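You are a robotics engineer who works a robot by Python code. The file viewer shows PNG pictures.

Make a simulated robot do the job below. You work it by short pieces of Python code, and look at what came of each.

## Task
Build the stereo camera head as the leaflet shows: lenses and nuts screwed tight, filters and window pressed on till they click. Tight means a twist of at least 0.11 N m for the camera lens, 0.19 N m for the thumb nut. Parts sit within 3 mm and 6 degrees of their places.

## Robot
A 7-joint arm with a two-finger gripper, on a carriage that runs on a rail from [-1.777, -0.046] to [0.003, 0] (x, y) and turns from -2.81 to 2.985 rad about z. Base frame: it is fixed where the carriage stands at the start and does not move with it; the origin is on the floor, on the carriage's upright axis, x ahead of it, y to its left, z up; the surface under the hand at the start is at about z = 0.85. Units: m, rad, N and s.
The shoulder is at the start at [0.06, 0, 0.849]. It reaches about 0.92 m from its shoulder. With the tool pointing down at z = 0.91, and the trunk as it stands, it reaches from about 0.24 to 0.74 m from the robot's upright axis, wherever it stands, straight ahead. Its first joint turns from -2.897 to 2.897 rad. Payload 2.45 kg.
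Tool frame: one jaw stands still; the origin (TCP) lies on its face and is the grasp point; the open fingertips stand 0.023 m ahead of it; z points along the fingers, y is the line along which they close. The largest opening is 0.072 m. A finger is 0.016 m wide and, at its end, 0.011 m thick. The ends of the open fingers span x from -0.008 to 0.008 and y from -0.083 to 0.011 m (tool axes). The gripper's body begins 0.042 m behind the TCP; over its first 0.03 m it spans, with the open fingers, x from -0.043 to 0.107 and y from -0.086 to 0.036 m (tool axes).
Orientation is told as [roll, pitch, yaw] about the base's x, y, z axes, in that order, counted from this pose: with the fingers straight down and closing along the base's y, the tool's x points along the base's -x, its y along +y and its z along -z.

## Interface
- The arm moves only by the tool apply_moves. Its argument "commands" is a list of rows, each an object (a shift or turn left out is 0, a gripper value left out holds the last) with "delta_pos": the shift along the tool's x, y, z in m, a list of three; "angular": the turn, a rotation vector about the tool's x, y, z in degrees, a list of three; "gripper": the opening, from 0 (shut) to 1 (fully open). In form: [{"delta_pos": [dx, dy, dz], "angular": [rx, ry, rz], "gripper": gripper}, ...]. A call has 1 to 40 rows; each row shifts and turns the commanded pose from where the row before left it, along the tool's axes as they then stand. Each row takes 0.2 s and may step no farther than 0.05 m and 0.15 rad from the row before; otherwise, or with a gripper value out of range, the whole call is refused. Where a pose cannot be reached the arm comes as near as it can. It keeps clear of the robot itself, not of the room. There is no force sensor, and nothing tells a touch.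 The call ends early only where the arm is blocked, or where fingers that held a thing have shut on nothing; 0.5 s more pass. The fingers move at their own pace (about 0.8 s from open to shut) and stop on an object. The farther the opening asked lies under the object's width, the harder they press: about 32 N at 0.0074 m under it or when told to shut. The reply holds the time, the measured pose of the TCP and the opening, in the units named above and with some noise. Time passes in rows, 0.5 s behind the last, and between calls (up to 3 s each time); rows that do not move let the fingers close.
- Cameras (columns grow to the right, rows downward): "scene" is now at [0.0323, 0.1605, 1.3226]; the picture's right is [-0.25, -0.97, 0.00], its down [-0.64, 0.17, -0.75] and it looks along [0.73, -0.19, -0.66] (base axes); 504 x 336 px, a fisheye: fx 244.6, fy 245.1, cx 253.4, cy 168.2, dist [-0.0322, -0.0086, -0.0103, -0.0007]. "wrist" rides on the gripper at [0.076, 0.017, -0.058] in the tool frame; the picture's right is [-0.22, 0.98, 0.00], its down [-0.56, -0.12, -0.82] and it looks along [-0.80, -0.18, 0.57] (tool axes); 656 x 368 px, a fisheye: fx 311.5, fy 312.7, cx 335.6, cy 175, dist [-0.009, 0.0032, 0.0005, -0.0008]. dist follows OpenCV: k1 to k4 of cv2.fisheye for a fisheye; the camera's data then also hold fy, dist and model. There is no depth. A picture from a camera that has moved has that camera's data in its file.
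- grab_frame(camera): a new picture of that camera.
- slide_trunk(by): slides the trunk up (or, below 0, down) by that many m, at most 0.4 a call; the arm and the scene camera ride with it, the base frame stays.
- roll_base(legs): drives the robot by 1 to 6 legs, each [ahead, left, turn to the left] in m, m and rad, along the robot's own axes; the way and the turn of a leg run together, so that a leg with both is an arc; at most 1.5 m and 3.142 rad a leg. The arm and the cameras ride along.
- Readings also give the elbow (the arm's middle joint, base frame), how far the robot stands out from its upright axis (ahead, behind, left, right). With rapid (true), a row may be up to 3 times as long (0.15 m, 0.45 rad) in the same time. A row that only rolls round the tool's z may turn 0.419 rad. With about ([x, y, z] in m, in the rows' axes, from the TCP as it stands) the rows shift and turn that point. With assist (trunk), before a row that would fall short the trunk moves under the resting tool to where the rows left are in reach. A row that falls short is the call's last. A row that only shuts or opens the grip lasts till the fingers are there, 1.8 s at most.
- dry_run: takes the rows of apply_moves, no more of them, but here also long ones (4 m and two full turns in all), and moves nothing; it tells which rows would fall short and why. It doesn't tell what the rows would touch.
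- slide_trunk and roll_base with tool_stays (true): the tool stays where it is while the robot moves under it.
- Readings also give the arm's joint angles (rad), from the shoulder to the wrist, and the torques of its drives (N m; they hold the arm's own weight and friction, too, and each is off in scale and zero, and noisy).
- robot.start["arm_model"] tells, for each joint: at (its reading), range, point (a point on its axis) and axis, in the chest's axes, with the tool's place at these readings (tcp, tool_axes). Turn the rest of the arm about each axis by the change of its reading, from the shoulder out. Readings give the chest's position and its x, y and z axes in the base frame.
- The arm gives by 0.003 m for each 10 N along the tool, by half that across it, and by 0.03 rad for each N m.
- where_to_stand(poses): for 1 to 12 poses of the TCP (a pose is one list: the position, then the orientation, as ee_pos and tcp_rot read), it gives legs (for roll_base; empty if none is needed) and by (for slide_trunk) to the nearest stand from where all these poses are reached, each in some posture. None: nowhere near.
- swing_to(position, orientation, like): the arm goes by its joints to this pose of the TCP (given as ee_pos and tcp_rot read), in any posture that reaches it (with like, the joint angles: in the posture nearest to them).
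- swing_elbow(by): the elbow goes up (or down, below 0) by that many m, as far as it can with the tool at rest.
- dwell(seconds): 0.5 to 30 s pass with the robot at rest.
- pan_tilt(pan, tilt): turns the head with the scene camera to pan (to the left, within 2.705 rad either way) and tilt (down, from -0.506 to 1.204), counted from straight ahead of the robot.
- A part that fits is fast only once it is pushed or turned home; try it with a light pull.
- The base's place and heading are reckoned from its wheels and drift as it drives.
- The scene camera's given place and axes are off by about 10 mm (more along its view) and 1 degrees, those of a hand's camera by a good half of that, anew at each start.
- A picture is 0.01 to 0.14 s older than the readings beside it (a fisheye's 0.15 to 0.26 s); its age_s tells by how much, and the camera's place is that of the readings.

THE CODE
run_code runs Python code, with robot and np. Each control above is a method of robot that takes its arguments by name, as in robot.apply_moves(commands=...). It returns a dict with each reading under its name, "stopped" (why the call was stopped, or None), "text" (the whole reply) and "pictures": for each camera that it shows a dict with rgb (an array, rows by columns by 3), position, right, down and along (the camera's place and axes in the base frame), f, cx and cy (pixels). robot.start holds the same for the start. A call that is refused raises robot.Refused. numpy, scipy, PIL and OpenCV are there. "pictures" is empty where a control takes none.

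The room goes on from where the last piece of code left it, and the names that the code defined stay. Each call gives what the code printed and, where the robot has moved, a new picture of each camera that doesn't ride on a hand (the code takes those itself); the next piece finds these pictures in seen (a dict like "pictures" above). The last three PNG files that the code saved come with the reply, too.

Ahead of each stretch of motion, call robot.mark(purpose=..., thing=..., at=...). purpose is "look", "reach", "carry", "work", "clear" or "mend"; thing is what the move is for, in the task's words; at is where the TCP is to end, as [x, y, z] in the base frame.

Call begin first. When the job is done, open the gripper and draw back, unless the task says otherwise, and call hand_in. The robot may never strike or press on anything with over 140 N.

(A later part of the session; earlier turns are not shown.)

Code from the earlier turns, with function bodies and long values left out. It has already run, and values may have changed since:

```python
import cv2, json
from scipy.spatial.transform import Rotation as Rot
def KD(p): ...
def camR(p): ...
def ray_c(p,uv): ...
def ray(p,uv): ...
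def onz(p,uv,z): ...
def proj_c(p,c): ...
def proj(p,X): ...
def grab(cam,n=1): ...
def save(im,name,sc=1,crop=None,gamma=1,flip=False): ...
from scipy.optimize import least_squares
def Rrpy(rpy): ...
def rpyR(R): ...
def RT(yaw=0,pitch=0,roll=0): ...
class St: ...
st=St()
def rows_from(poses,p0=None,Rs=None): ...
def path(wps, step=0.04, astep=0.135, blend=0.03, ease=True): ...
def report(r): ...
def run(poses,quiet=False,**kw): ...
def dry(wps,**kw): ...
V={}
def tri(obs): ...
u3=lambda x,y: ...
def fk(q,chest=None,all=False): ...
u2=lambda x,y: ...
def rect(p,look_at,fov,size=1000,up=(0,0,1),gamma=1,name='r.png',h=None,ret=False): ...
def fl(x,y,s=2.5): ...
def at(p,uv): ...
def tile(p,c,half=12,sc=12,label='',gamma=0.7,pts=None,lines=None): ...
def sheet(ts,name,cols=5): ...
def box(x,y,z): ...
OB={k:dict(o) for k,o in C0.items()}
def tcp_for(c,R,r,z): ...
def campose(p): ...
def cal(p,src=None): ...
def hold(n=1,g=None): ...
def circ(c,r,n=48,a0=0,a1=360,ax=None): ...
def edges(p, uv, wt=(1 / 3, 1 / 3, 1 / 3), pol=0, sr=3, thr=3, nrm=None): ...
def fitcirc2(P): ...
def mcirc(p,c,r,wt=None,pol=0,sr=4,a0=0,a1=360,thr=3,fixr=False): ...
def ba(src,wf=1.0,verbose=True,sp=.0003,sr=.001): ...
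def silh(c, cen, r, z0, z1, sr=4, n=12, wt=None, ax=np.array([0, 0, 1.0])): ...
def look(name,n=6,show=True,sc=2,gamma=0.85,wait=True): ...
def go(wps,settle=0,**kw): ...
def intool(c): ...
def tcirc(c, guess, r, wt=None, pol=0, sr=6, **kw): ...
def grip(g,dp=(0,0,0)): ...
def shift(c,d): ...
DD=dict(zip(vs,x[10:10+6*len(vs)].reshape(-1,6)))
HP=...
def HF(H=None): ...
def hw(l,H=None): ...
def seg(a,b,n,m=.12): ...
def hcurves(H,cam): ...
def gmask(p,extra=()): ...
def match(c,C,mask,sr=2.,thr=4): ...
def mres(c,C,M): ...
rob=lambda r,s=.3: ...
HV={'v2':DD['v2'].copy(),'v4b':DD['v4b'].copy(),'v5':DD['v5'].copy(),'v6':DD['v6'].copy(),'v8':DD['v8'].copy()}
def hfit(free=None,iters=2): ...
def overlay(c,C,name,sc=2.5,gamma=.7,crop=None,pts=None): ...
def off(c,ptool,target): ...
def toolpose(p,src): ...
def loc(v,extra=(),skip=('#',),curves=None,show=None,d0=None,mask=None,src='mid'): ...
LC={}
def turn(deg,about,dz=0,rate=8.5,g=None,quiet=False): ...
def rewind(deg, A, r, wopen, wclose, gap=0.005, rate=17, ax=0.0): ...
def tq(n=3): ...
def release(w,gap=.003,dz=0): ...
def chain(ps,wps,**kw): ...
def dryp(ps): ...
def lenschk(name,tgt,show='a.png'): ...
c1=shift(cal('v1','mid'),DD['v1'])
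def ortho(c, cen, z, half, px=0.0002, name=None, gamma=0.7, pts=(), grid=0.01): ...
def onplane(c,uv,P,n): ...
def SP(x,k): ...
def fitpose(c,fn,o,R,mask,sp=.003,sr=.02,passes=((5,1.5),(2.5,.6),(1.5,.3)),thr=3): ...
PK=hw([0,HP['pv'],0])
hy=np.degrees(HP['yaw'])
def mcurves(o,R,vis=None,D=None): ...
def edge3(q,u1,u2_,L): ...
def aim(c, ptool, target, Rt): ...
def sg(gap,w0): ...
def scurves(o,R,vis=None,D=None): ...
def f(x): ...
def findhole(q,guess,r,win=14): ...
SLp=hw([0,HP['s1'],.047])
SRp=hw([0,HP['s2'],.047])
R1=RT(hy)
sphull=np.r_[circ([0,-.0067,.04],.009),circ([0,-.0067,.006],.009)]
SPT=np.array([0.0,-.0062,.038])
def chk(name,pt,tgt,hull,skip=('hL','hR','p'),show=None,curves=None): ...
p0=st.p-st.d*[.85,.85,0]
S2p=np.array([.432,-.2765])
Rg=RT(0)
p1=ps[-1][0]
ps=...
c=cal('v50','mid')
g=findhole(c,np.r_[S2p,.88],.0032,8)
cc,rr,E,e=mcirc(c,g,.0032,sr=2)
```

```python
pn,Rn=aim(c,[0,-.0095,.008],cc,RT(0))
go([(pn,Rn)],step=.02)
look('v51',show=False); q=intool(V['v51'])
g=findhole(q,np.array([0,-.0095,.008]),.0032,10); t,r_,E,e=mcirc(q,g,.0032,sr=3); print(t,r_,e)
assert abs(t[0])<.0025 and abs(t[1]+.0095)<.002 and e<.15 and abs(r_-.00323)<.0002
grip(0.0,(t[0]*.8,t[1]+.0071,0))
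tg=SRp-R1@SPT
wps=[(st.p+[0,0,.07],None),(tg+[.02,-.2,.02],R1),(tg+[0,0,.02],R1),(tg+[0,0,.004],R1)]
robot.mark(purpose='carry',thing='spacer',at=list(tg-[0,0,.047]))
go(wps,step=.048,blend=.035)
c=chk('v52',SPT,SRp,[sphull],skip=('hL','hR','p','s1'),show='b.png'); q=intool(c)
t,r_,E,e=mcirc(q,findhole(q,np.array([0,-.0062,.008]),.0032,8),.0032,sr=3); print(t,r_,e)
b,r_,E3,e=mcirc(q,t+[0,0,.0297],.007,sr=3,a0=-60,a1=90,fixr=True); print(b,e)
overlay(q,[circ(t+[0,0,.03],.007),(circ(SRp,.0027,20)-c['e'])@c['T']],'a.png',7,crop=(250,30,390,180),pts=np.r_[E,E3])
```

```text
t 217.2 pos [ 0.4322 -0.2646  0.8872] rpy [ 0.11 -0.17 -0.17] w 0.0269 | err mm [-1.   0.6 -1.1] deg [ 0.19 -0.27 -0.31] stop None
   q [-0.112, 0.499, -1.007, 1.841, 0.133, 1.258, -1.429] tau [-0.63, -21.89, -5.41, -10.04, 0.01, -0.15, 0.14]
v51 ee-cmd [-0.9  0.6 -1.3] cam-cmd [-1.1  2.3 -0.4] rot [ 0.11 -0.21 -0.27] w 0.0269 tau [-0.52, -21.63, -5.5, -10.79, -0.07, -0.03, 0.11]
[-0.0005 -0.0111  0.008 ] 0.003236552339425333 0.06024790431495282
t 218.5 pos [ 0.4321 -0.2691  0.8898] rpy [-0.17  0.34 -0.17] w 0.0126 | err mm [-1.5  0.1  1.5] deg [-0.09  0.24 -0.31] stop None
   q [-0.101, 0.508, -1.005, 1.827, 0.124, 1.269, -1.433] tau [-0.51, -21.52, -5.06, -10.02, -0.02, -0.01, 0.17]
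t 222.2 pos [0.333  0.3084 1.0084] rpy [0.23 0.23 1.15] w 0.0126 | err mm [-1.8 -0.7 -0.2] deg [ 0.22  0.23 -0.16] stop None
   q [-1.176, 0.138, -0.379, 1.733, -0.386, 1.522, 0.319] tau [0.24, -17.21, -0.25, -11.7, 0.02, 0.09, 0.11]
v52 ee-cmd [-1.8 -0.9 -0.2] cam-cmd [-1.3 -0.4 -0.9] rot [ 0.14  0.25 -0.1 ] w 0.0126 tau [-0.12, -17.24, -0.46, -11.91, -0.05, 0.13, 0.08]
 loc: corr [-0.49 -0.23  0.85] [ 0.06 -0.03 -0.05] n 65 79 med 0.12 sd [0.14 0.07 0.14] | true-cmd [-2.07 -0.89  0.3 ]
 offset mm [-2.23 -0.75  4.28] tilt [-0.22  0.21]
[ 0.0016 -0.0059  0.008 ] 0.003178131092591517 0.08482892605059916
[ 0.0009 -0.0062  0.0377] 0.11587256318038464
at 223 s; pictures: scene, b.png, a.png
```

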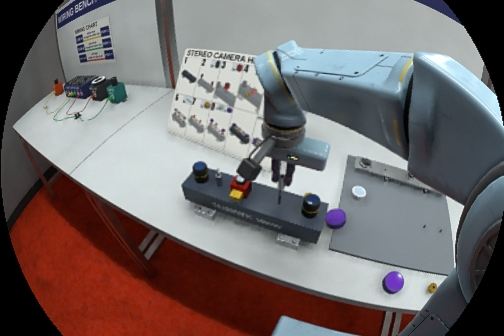

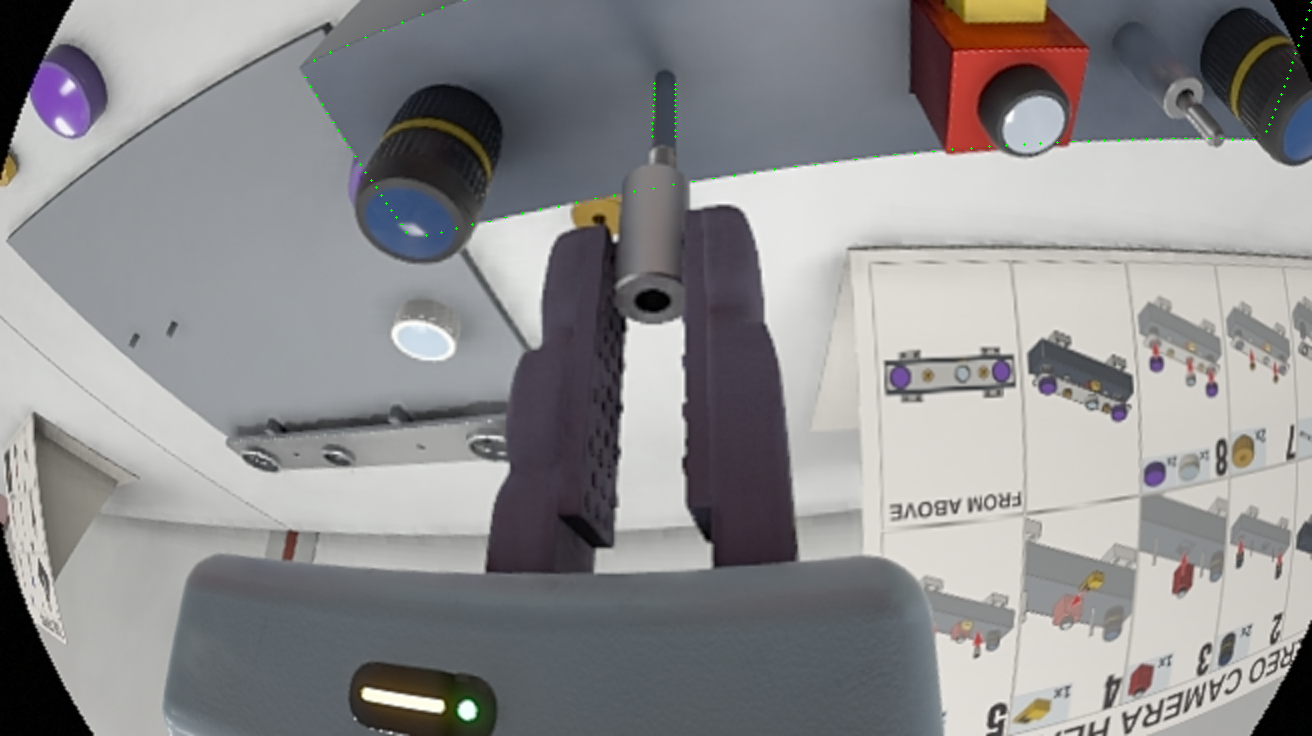

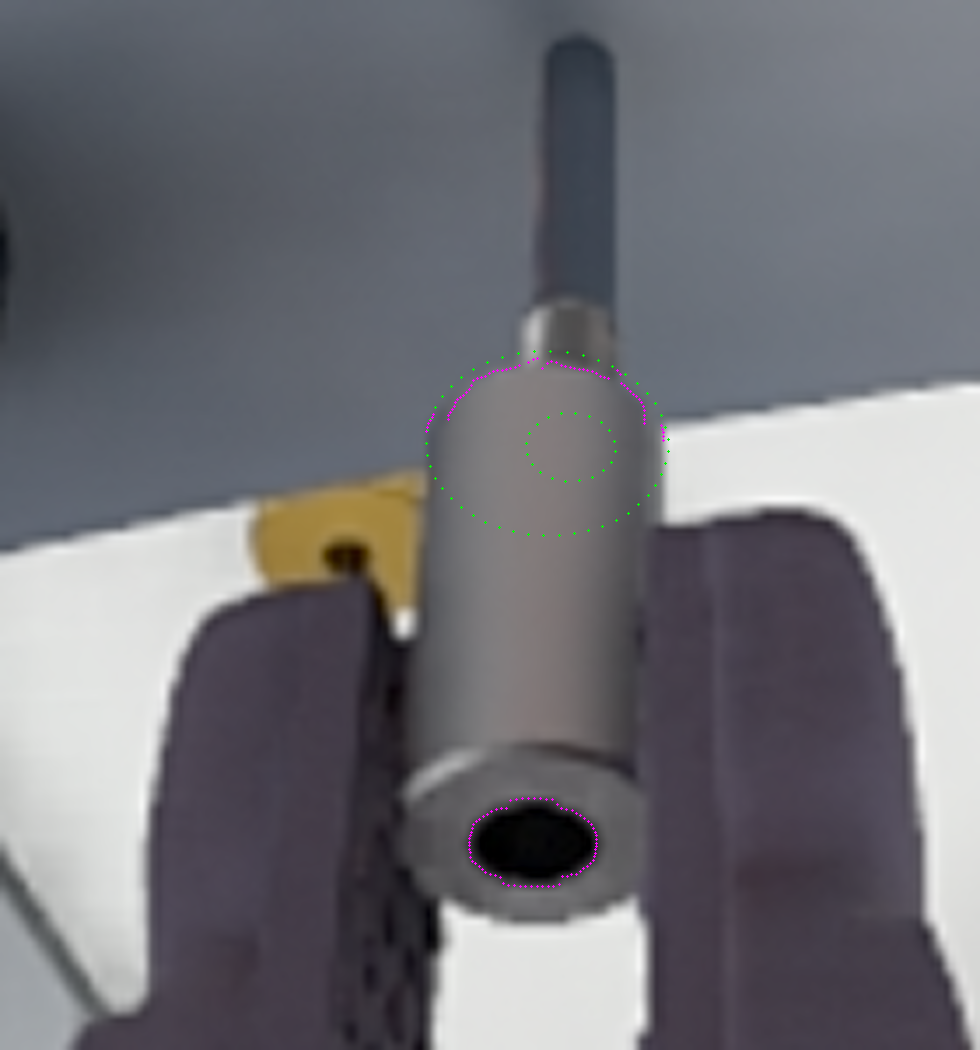

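```python
SPT=np.array([-.0005,-.0065,.0397]); SRp=hw([0,HP['s2']-.0002,.047]); d=off(c,SPT,SRp)
go([(st.p-d*[.75,.75,0]+[0,0,-.0008],None)],step=.006)
c=chk('v53',SPT,SRp,[sphull],skip=('hL','hR','p','s1')); overlay(c,[circ(SRp,.003,20)],'a.png',7,crop=(250,30,390,180))
```

```text
offset mm [-1.73 -0.84  2.58] tilt [-0.22  0.21]
t 223.2 pos [0.3346 0.3087 1.0084] rpy [0.23 0.23 1.2 ] w 0.0126 | err mm [-1.5 -1.1  0.6] deg [ 0.22  0.23 -0.1 ] stop None
   q [-1.175, 0.141, -0.379, 1.731, -0.386, 1.522, 0.318] tau [0.45, -16.42, -0.63, -12.13, -0.11, 0.19, 0.08]
v53 ee-cmd [-1.4 -1.1  0.5] cam-cmd [-1.  -0.5  1.1] rot [ 0.17  0.23 -0.15] w 0.0126 tau [-0.31, -16.97, -0.72, -11.96, -0.06, 0.13, 0.07]
 loc: corr [-0.77 -0.28 -0.25] [ 0.01 -0.02 -0.01] n 62 79 med 0.18 sd [0.15 0.08 0.15] | true-cmd [-1.98 -1.07  0.52]
 offset mm [-0.34 -0.4   2.  ] tilt [-0.2   0.18]
at 224 s; pictures: scene, a.png
```

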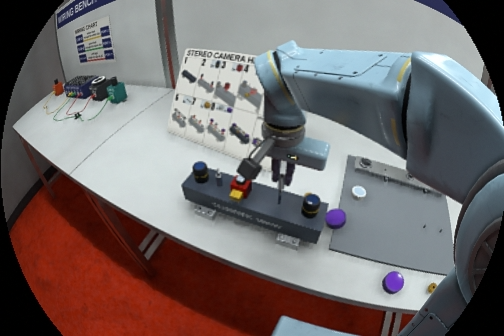

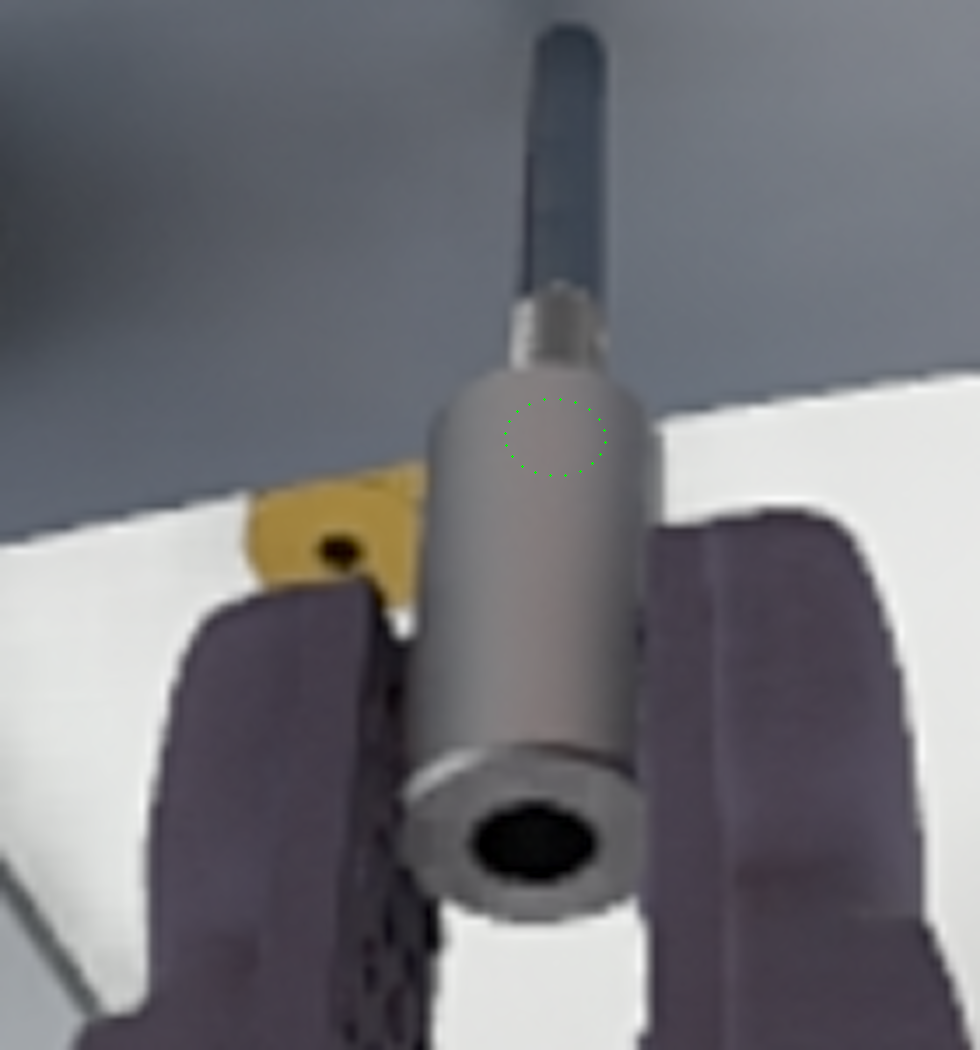

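```python
p0=st.p-st.d*[.9,1,0]
go([(p0+[0,0,-.001],None),(p0+[0,0,-.006],None)],step=.002,blend=0,ease=False)
c=chk('v54',SPT,SRp,[sphull],skip=('hL','hR','p','s1')); q=intool(c)
t2,r_,E,e=mcirc(q,t,.0032,sr=3); print(t2,r_,e)
if st.d[2]<-.003 and np.linalg.norm(t2-t)<.0008:
    go([(st.p+[0,0,-.048-st.d[2]],None)],step=.01)
    c=chk('v55',SPT,SRp,[sphull],skip=('hL','hR','p','s'),show='a.png')
else: overlay(c,[circ(SRp,.003,20)],'a.png',7,crop=(250,30,390,180))
```

```text
t 224.8 pos [0.3357 0.3109 1.0017] rpy [0.   0.34 1.09] w 0.0126 | err mm [-0.7  0.7 -0.1] deg [-0.01  0.34 -0.21] stop None
   q [-1.171, 0.15, -0.379, 1.737, -0.377, 1.508, 0.318] tau [0.19, -16.49, -0.81, -12.26, -0.17, -0.15, 0.09]
v54 ee-cmd [-0.6  0.7 -0.2] cam-cmd [-1.2  0.4  0.9] rot [ 0.04  0.34 -0.2 ] w 0.0126 tau [-0.41, -17.41, -0.86, -12.33, -0.1, -0.25, 0.11]
 loc: corr [ 0.01 -0.87  0.77] [ 0.01 -0.02  0.01] n 57 77 med 0.16 sd [0.13 0.07 0.14] | true-cmd [-0.88 -0.28  1.12]
 offset mm [ 0.98  0.7  -3.39] tilt [-0.32  0.05]
[ 0.0015 -0.0059  0.008 ] 0.003172962409170275 0.051726716987832155
t 226.9 pos [0.3359 0.3092 0.9594] rpy [0.17 0.34 1.09] w 0.0121 | err mm [-0.5 -1.   2.2] deg [ 0.16  0.35 -0.21] stop None
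   q [-1.159, 0.176, -0.37, 1.841, -0.302, 1.344, 0.365] tau [1.05, -15.22, -0.92, -10.74, -0.15, -0.5, 0.09]
v55 ee-cmd [-0.5 -1.   2.2] cam-cmd [-0.7 -0.4  2.2] rot [ 0.12  0.32 -0.19] w 0.0121 tau [0.4, -15.76, -1.37, -11.01, -0.21, -0.43, 0.12]
 loc: corr [-0.07 -0.18 -0.1 ] [ 0.02  0.   -0.02] n 43 56 med 0.12 sd [0.09 0.26 0.15] | true-cmd [-0.68 -0.86  2.1 ]
 offset mm [  1.19   0.18 -47.03] tilt [-0.32  0.14]
at 227 s; pictures: scene, a.png
```

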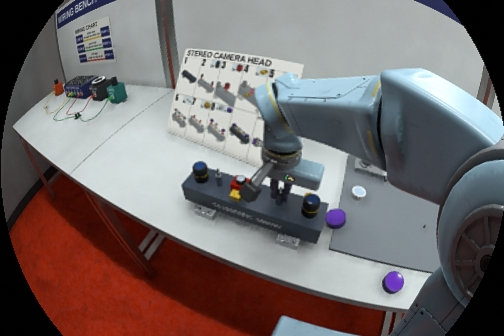

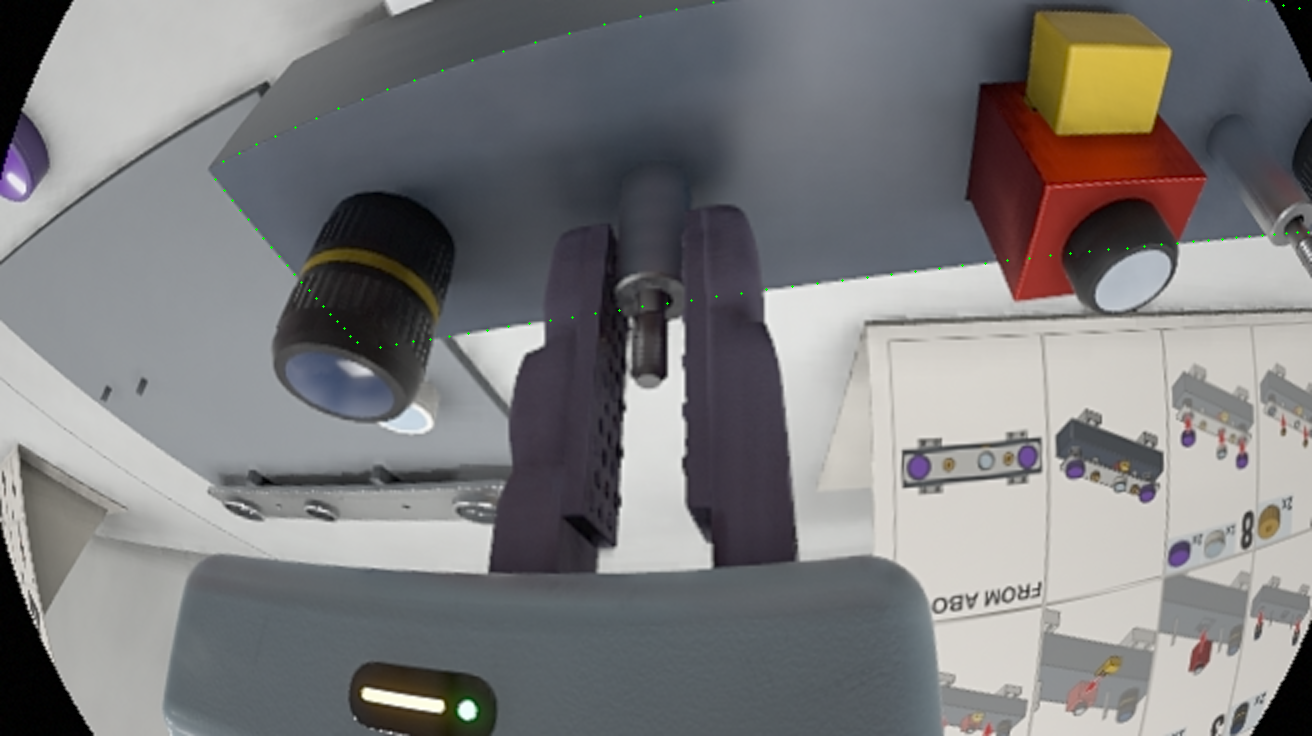

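```python
c0=shift(cal('w0','mid'),DD['w0']); c20=cal('v20','mid')
I=ortho(c0,(.608,0),.8755,.17,.00022,grid=.02); I.crop((0,520,I.size[0],1030)).save('a.png')
print(onz(c0,[u2(780,40),u2(790,108),u2(930,20),u2(940,93),u2(692,65),u2(703,112),u2(1108,28),u2(1107,72)],.8755))
print(onz(c0,[u2(745,84),u2(886,65),u2(1076,54)],.882))
ortho(c20,(.608,0),.8755,.06,.00015,name='b.png')
```

```text
[[ 0.5813 -0.0969  0.8755]
 [ 0.6378 -0.0959  0.8755]
 [ 0.5762  0.0078  0.8755]
 [ 0.6374  0.0176  0.8755]
 [ 0.5903 -0.1584  0.8755]
 [ 0.6303 -0.1583  0.8755]
 [ 0.5831  0.1545  0.8755]
 [ 0.6224  0.1621  0.8755]]
[[ 0.6084 -0.1251  0.882 ]
 [ 0.6061 -0.026   0.882 ]
 [ 0.6027  0.1249  0.882 ]]
at 227 s; pictures: a.png, b.png
```

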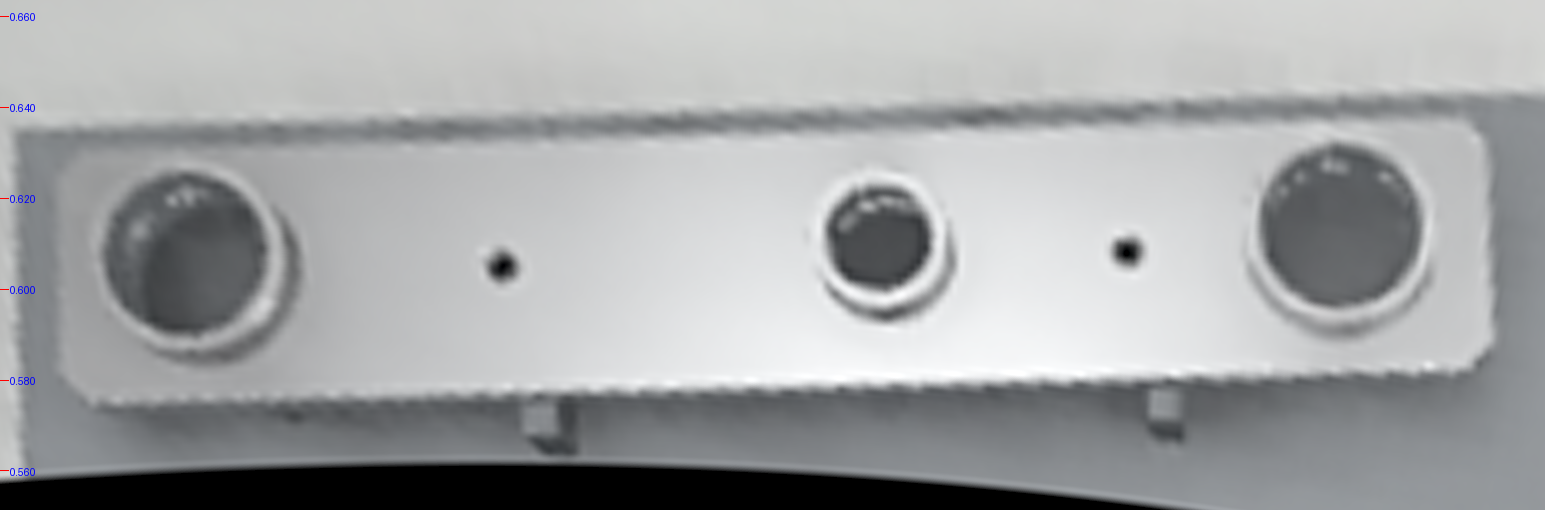

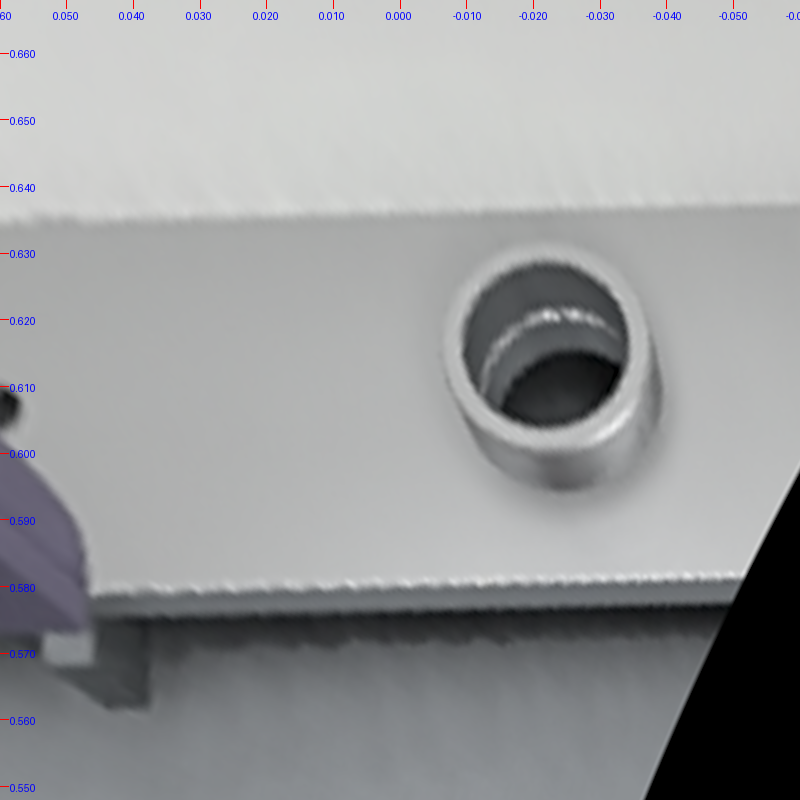

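```python
PLo=np.array([.6076,.0002,.8755]); PLR=Rot.from_euler('z',181.4,degrees=True).as_matrix(); Rg=RT(-88.6)
PT=np.array([-.010,-.028,.012]); tg=PLo-Rg@(PT+[0,-.007,0])
ps=release(.024,.0028,.001); p1=ps[-1][0]
ps=chain(ps,[(p1+[0,0,.058],None,.034/.072),(tg+[-.06,.06,.10],RT(-75),1.0),(tg+[0,0,.04],Rg)],step=.048,blend=.025,astep=.145)
dryp(ps)
robot.mark(purpose='clear',thing='spacer',at=list(p1+[0,0,.06])); run(ps[:2])
robot.mark(purpose='reach',thing='front plate',at=list(PLo-Rg@PT)); run(ps[2:])
look('v56',show=False); c=cal('v56','mid')
PD=dict(a=.028,b=.158,hc=.0075,r1=.0147,r1i=.012,r2=.0205,r2i=.0178,rh=.0033,t=.004)
def pcurves(o,R,vis=None,D=None):
    D=D or PD; a,b,hc=D['a'],D['b'],D['hc']
    C={'e+':seg((a,-b+.01),(a,b-.01),60,0),'e-':seg((-a,-b+.01),(-a,b-.01),60,0),'end+':seg((-a,b),(a,b),10,.2),'end-':seg((-a,-b),(a,-b),10,.2),
       'h1':circ([0,HP['s1'],0],D['rh'],12),'h2':circ([0,HP['s2'],0],D['rh'],20),
       'c0':circ([0,HP['pv'],hc],D['r1'],40),'c0i':circ([0,HP['pv'],hc],D['r1i'],40),'c+':circ([0,HP['h'],hc],D['r2'],30),'c+i':circ([0,HP['h'],hc],D['r2i'],30),'c-':circ([0,-HP['h'],hc],D['r2'],30),'c-i':circ([0,-HP['h'],hc],D['r2i'],30)}
    return {k:o+v@R.T for k,v in C.items() if vis is None or k in vis}
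overlay(c,pcurves(PLo,PLR),'a.png',2.4)
```

```text
17 every row is in reach
t 228.3 pos [0.3371 0.3108 0.9588] rpy [0.06 0.29 1.09] w 0.0241 | err mm [ 0.7 -2.2  0.6] deg [ 0.05  0.29 -0.21] stop None
   q [-1.159, 0.183, -0.368, 1.834, -0.3, 1.344, 0.365] tau [0.06, -18.62, -0.42, -10.93, -0.06, 0.01, 0.11]
t 231.8 pos [0.6414 0.0097 0.9301] rpy [  0.23  -0.11 -88.64] w 0.0718 | err mm [-0.9 -1.4  2.6] deg [-0.11 -0.23 -0.04] stop None
   q [-0.424, 0.693, -0.756, 1.258, -0.021, 1.625, 0.754] tau [-0.3, -30.74, -5.2, -10.66, 0.03, 0.2, 0.17]
v56 ee-cmd [-1.3 -1.4  2.3] cam-cmd [-2.4 -1.4  2.2] rot [-0.12  0.02  0.14] w 0.0718 tau [-0.08, -30.99, -4.98, -10.67, -0.04, 0.21, 0.11]
at 232 s; pictures: scene, a.png
```

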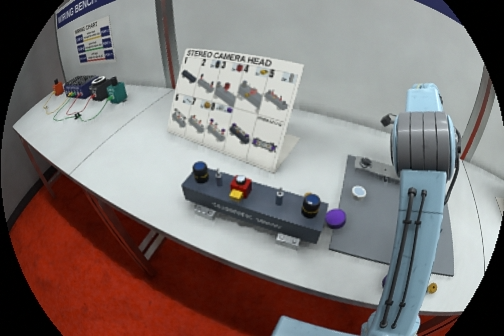

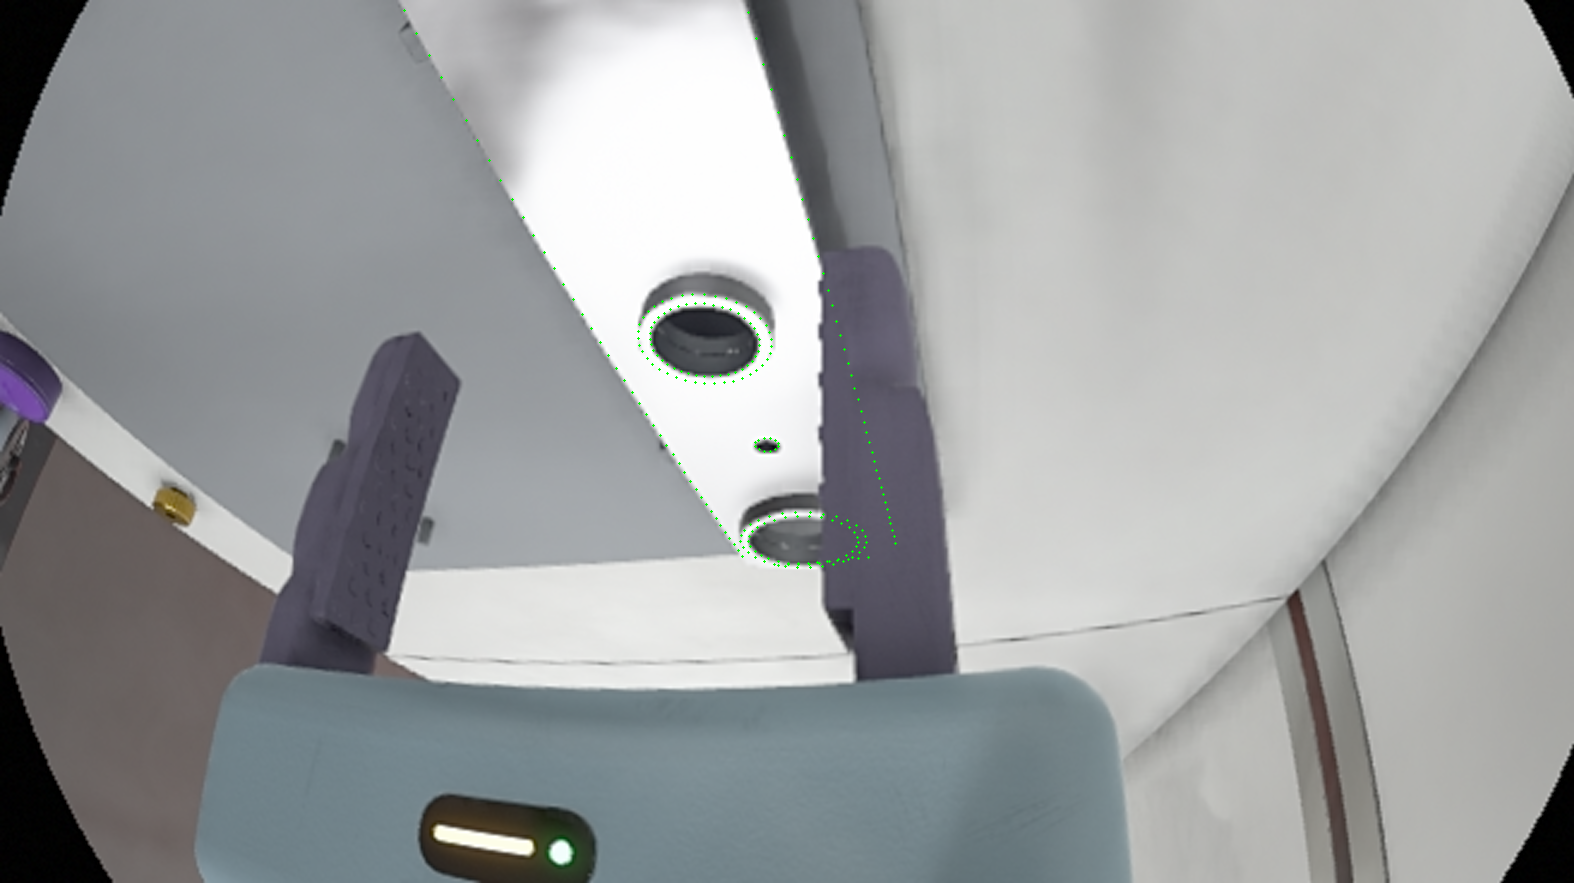

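```python
o,R=fitpose(c,lambda o,R:pcurves(o,R,('e+','e-','h1','c0i')),PLo,PLR,gmask(c),sp=.001,sr=np.array([.001,.001,.01]),passes=((2,.6),(1.5,.3)))
pn,Rn=aim(c,PT+[0,-.0035,0],o,RT(np.degrees(np.arctan2(R[1,0],R[0,0]))+90))
go([(pn,Rn)],step=.02)
look('v57',show=False); q=intool(V['v57'])
RPT=RT(90).T
o,R=fitpose(q,lambda o,R:pcurves(o,R,('e+','e-','h1','h2','c0i')),PT+[0,-.0035,0],RPT,gmask(q),sr=.003); print(o*1e3)
overlay(q,pcurves(o,R),'a.png',2.4)
```

```text
fit: d [-0.39 -0.85 -0.34] [-0.03  0.02 -0.1 ] n 91 105 med 0.14 sd [0.06 0.14 0.12] [0.05 0.05 0.04]
t 233.5 pos [0.6414 0.0091 0.8853] rpy [  0.     0.   -89.21] w 0.0718 | err mm [ 1.  -2.4  0.4] deg [-0.12  0.02 -0.37] stop None
   q [-0.445, 0.731, -0.771, 1.349, 0.077, 1.499, 0.768] tau [-0.08, -31.93, -5.23, -10.36, -0.09, 0.22, 0.08]
v57 ee-cmd [ 1.  -2.3  0.4] cam-cmd [-0.1 -1.6  0.8] rot [-0.06  0.07 -0.34] w 0.0718 tau [-0.26, -31.39, -5.16, -10.62, -0.05, 0.21, 0.12]
 fit: d [ 0.75 -1.75 -1.42] [ 0.22  0.13 -0.3 ] n 91 119 med 0.22 sd [0.09 0.04 0.07] [0.09 0.05 0.05]
[ -9.2535 -33.249   10.5754]
at 234 s; pictures: scene, a.png
```

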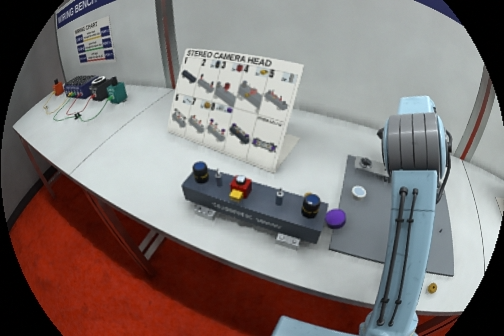

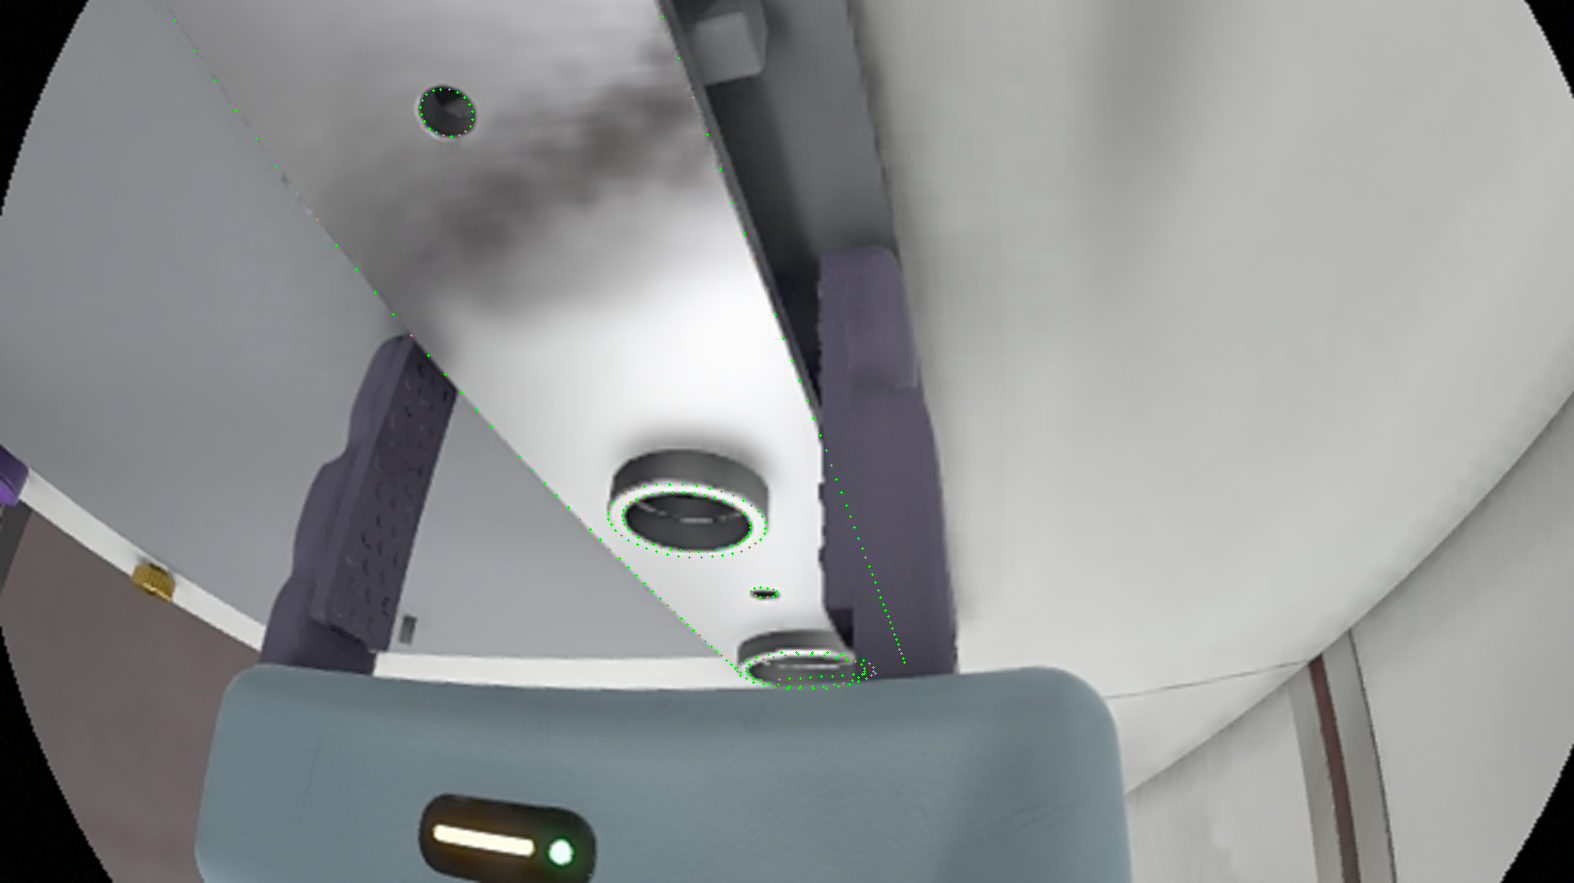

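```python
grip(0.0,(0,-.0047,0))
PT=np.array([-.0093,-.0278,.0108]); R1=RT(hy+90); cen=lambda x,y,z,yaw:(np.array([x,y,z])-RT(yaw)@PT,RT(yaw))
oH,RH=HF()
wps=[(st.p+[0,0,.045],None),cen(.50,.06,.99,-35),cen(.39,.15,1.008,35),cen(.345,.23,1.008,78),cen(oH[0],oH[1],1.008,hy+90),cen(oH[0],oH[1],.9665+.004+.009,hy+90)]
ps=path(wps,step=.04,astep=.125,blend=.03); dryp(ps)
cr=np.array([[p_+R_@(PT+[a,b,0]) for a in (-.158,.158) for b in (-.028,.028)] for p_,R_,_ in ps]).reshape(-1,3)
print('nearest to the leaflet edge',np.hypot(cr[:,0]-.53,np.maximum(.365-cr[:,1],0)).min(),'min x',cr[:,0].min())
```

```text
t 235.1 pos [0.6359 0.0106 0.8845] rpy [ -0.11   0.06 -89.21] w 0.0556 | err mm [ 0.2 -0.8 -0.4] deg [-0.07  0.14 -0.37] stop None
   q [-0.456, 0.721, -0.775, 1.374, 0.077, 1.485, 0.771] tau [-0.7, -30.49, -5.67, -10.92, -0.17, 0.26, 0.12]
30 every row is in reach
nearest to the leaflet edge 0.07738973378349022 min x 0.24618069308241813
at 235 s; pictures: scene
```

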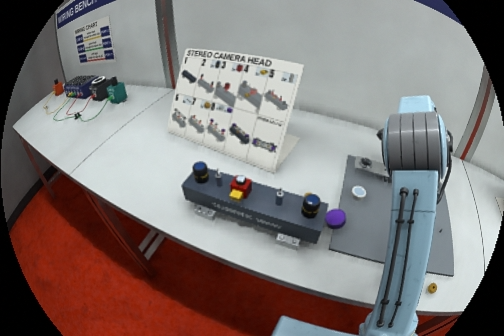

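```python
robot.mark(purpose='carry',thing='front plate',at=list(cen(oH[0],oH[1],.9536,hy+90)[0]))
run(ps)
look('v58',show=False); q=intool(V['v58'])
oP,RP=fitpose(q,lambda o,R:pcurves(o,R,('e+','e-','h1','h2','c0i')),PT,RPT,gmask(q),sr=.006); print(oP*1e3)
c=cal('v58','mid')
C=pcurves(c['e']+c['T']@oP,c['T']@RP); C.update({k:v for k,v in hcurves(HP,c['position']).items() if k in('front','back','left')})
overlay(c,C,'a.png',2.4)
```

```text
t 241.5 pos [0.3043 0.3528 0.9925] rpy [ 0.29  0.   90.81] w 0.0556 | err mm [-1.7 -0.1  2.2] deg [-0.01  0.29 -0.49] stop None
   q [-1.087, 0.183, -0.148, 1.717, -0.396, 1.48, -1.084] tau [-0.26, -21.99, 0.19, -12.91, -0.21, -0.07, 0.17]
v58 ee-cmd [-1.8 -0.5  2.7] cam-cmd [-0.8  1.   2.9] rot [-0.    0.25 -0.49] w 0.0556 tau [-0.17, -21.81, -0.28, -12.89, -0.18, -0.14, 0.09]
 fit: d [-0.04  0.29 -1.  ] [ 0.04  0.08 -0.35] n 74 101 med 0.16 sd [0.09 0.07 0.1 ] [0.11 0.07 0.07]
[ -9.3365 -27.5129   9.8036]
at 242 s; pictures: scene, a.png
```

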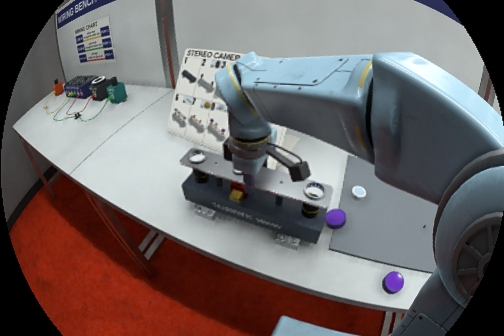

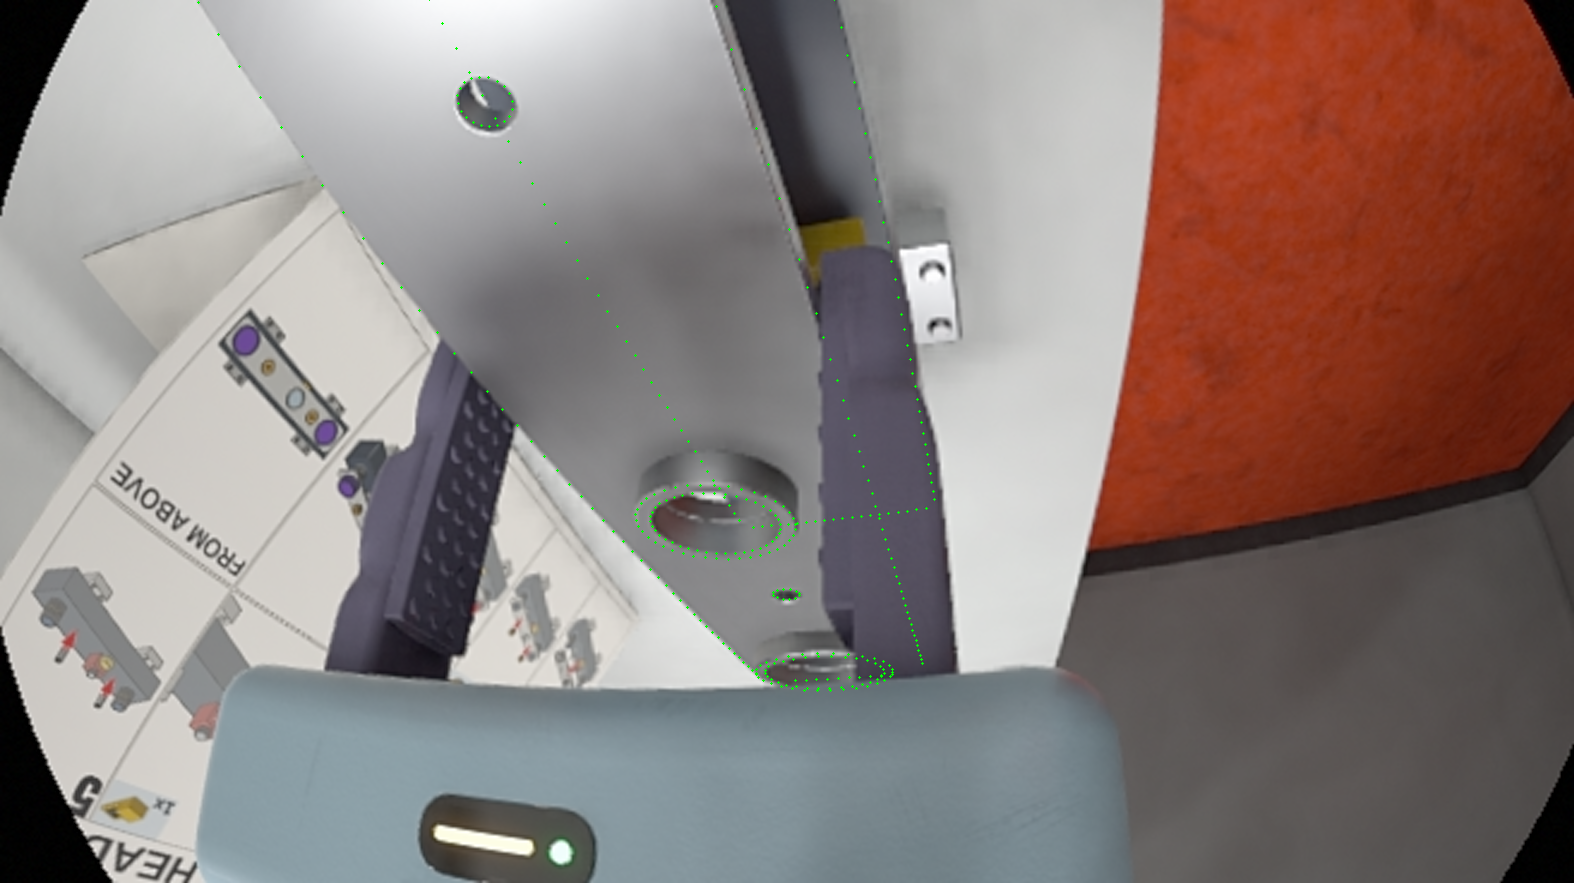

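```python
for v in ('v4b','v5','v6','v2'): LC[v]=shift(cal(v,'mid'),HV[v])
u24=lambda x,y:(np.array([x,y])+.5)/2.4-.5
def purple(c,uv):
    im=c['rgb'].astype(float); w=(im[...,2]-im[...,1]); u=np.round(uv).astype(int)
    if not(12<u[0]<643 and 12<u[1]<355): return None
    pk=w[u[1],u[0]]
    if pk<25: return None
    n,lab=cv2.connectedComponents((w>pk*.5).astype(np.uint8)); m=cv2.dilate((lab==lab[u[1],u[0]]).astype(np.uint8),np.ones((3,3),np.uint8))
    if (m*gmask(c)).any(): return None
    ww=np.clip(w/pk,0,1)*m; yy,xx=np.mgrid[:368,:656]; return np.array([(xx*ww).sum(),(yy*ww).sum()])/ww.sum()
LM={}
for k,a,b in (('dR',u2(900,377),u2(248,413)),('dL',u2(1001,371),u2(362,452))):
    X=tri([(LC['v52'],a),(LC['v18'],b)]); ob=[(v,purple(LC[v],proj(LC[v],X)[0])) for v in ('v2','v4b','v5','v11','v12','v18','v26','v29','v30','v38','v46','v49','v52','v55')]; ob=[(v,u) for v,u in ob if u is not None]
    X=tri([(LC[v],u) for v,u in ob]); LM[k]=X; print(k,X,[(v,(proj(LC[v],X)[0]-u).round(1)) for v,u in ob]); print(' now',proj(c,X)[0]-purple(c,proj(c,X)[0]))
FT={'fA':{'v38':u2(1020,57),'v26':u2(987,408),'v58':u24(962,338)},'fB':{'v38':u2(852,68),'v26':u2(977,366),'v58':u24(947,242)},'hd':{'v55':u2(1034,13),'v49':u2(294,202),'v58':u24(863,218)}}
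sheet([tile(V[v],uv,16,10,k+' '+v,pts=[uv],gamma=1) for k,o in FT.items() for v,uv in o.items()],'a.png',3)
```

```text
dR [0.5134 0.3829 0.9103] [('v4b', array([ 0.2, -0.4])), ('v5', array([-0.4,  0.4])), ('v18', array([0.1, 0.1])), ('v52', array([-0.1, -0.2])), ('v55', array([0. , 0.1]))]
 now [-0.0298 -0.8136]
dL [0.52   0.4389 0.9104] [('v2', array([ 0.2, -0.3])), ('v4b', array([ 0.1, -0.4])), ('v12', array([0.2, 0.1])), ('v29', array([-0. ,  0.2])), ('v30', array([0. , 0.3])), ('v52', array([-0.2,  0. ])), ('v55', array([-0.2,  0.1]))]
 now [-0.1348 -0.6912]
at 242 s; pictures: a.png
```

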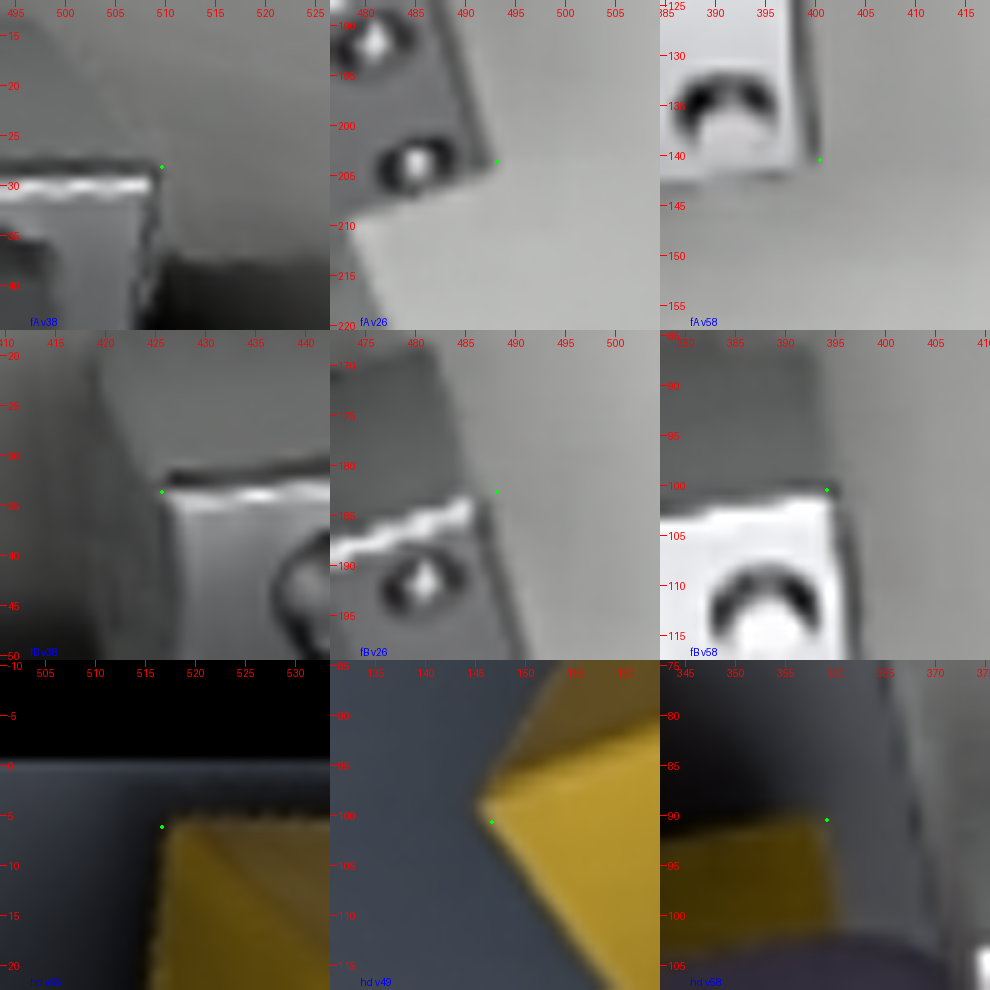

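```python
LM['fB']=tri([(LC['v38'],(426.5,33.3)),(LC['v26'],(485.7,183.0))]); print(proj(LC['v38'],LM['fB']),proj(LC['v26'],LM['fB']))
LM['hd']=onz(LC['v55'],(517.3,5.6),HP['oz']+.005); print((LM['hd']-PK)@RH)
LM['lb']=tri([(LC['v4b'],OB['lb']['v4b']),(LC['v5'],OB['lb']['v5']),(LC['v6'],OB['lb']['v6']),(c1,OB['lb']['v1'])])
ref={'fB':(394.2,100.8),'hd':(358.6,89.8)}
def g8(p): return cv2.cvtColor(np.clip(p['rgb'],0,255).astype(np.uint8),cv2.COLOR_RGB2GRAY)
def locp(v,prev=None):
    c0=cal(v,'mid'); ob={k:purple(c0,proj(c0,LM[k])[0]) for k in ('dR','dL')}
    for k,u in ref.items():
        if v=='v58': ob[k]=np.array(u)
        else:
            g=proj(c0,LM[k]).astype(np.float32); n,s_,e=cv2.calcOpticalFlowPyrLK(g8(V['v58']),g8(V[v]),np.float32([u]),g.copy(),winSize=(11,11),maxLevel=0,flags=cv2.OPTFLOW_USE_INITIAL_FLOW)
            u_=n[0].round().astype(int); ob[k]=n[0] if s_[0] and np.linalg.norm(n[0]-g[0])<5 and not cv2.dilate(gmask(c0),np.ones((7,7),np.uint8))[u_[1],u_[0]] else None
    ob={k:u for k,u in ob.items() if u is not None}; X=np.array([LM[k] for k in ob]); U=np.array(list(ob.values()))
    C={'front':hcurves(HP,c0['position'])['front']}; d=np.zeros(6); mask=gmask(c0); match(c0,{},mask)
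    for sr in (3,1.5):
        M=match(shift(c0,d),C,mask,sr)
        s=least_squares(lambda d:np.r_[((proj(shift(c0,d),X)-U)/.3).ravel(),rob(mres(shift(c0,d),C,M),.5)*.6,d[:3]/.0008,d[3:]/.0007],d,x_scale=1e-3); d=s.x
    sd=np.sqrt(np.diag(np.linalg.inv(s.jac.T@s.jac))); c=shift(c0,d); LC[v]=c
    print(' locp',list(ob),(d[:3]*1e3).round(2),np.degrees(d[3:]).round(2),'sd',(sd[:3]*1e3).round(2),'res',(s.fun[:2*len(U)]*.3).round(1),'true-cmd',((c['e']-V[v]['cmd'][0])*1e3).round(2)); return c
def platechk(v):
    global oP,RP
    c=locp(v); q=intool(c)
    oP,RP=fitpose(q,lambda o,R:pcurves(o,R,('e+','e-','h1','h2','c0i')),oP,RP,gmask(q),sr=.006,passes=((2.5,.6),(1.5,.3)))
    for k in ('s1','s2'): print(k,end=''); off(c,oP+RP@[0,HP[k],-.004],hw([0,HP[k],.047]))
    print(' plate rot',np.degrees(Rot.from_matrix(c['T']@RP@RH.T).as_rotvec())); return c
PD['rh']=.0035
c=platechk('v58')
overlay(c,pcurves(c['e']+c['T']@oP,c['T']@RP),'a.png',8,crop=(170,10,340,80)); overlay(c,pcurves(c['e']+c['T']@oP,c['T']@RP),'b.png',9,crop=(230,175,370,290))
```

```text
[[426.251   32.7664]] [[485.5145 183.2677]]
[-0.033  -0.0105  0.005 ]
 locp ['dR', 'dL', 'fB', 'hd'] [ 0.08 -0.25 -0.34] [-0.01  0.03 -0.01] sd [0.14 0.22 0.24] res [-0.  -0.2 -0.1 -0.1  0.4 -0.3 -0.   0.4] true-cmd [-1.23  0.03  2.48]
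 fit: d [-0.47 -0.3   0.33] [ 0.05 -0.16 -0.17] n 82 110 med 0.17 sd [0.07 0.04 0.07] [0.12 0.05 0.05]
s1 offset mm [-1.23  0.3  12.  ] tilt [-0.27 -0.02]
s2 offset mm [-1.17  0.3  11.83] tilt [-0.27 -0.02]
 plate rot [0.0666 0.1896 0.0238]
at 242 s; pictures: a.png, b.png
```

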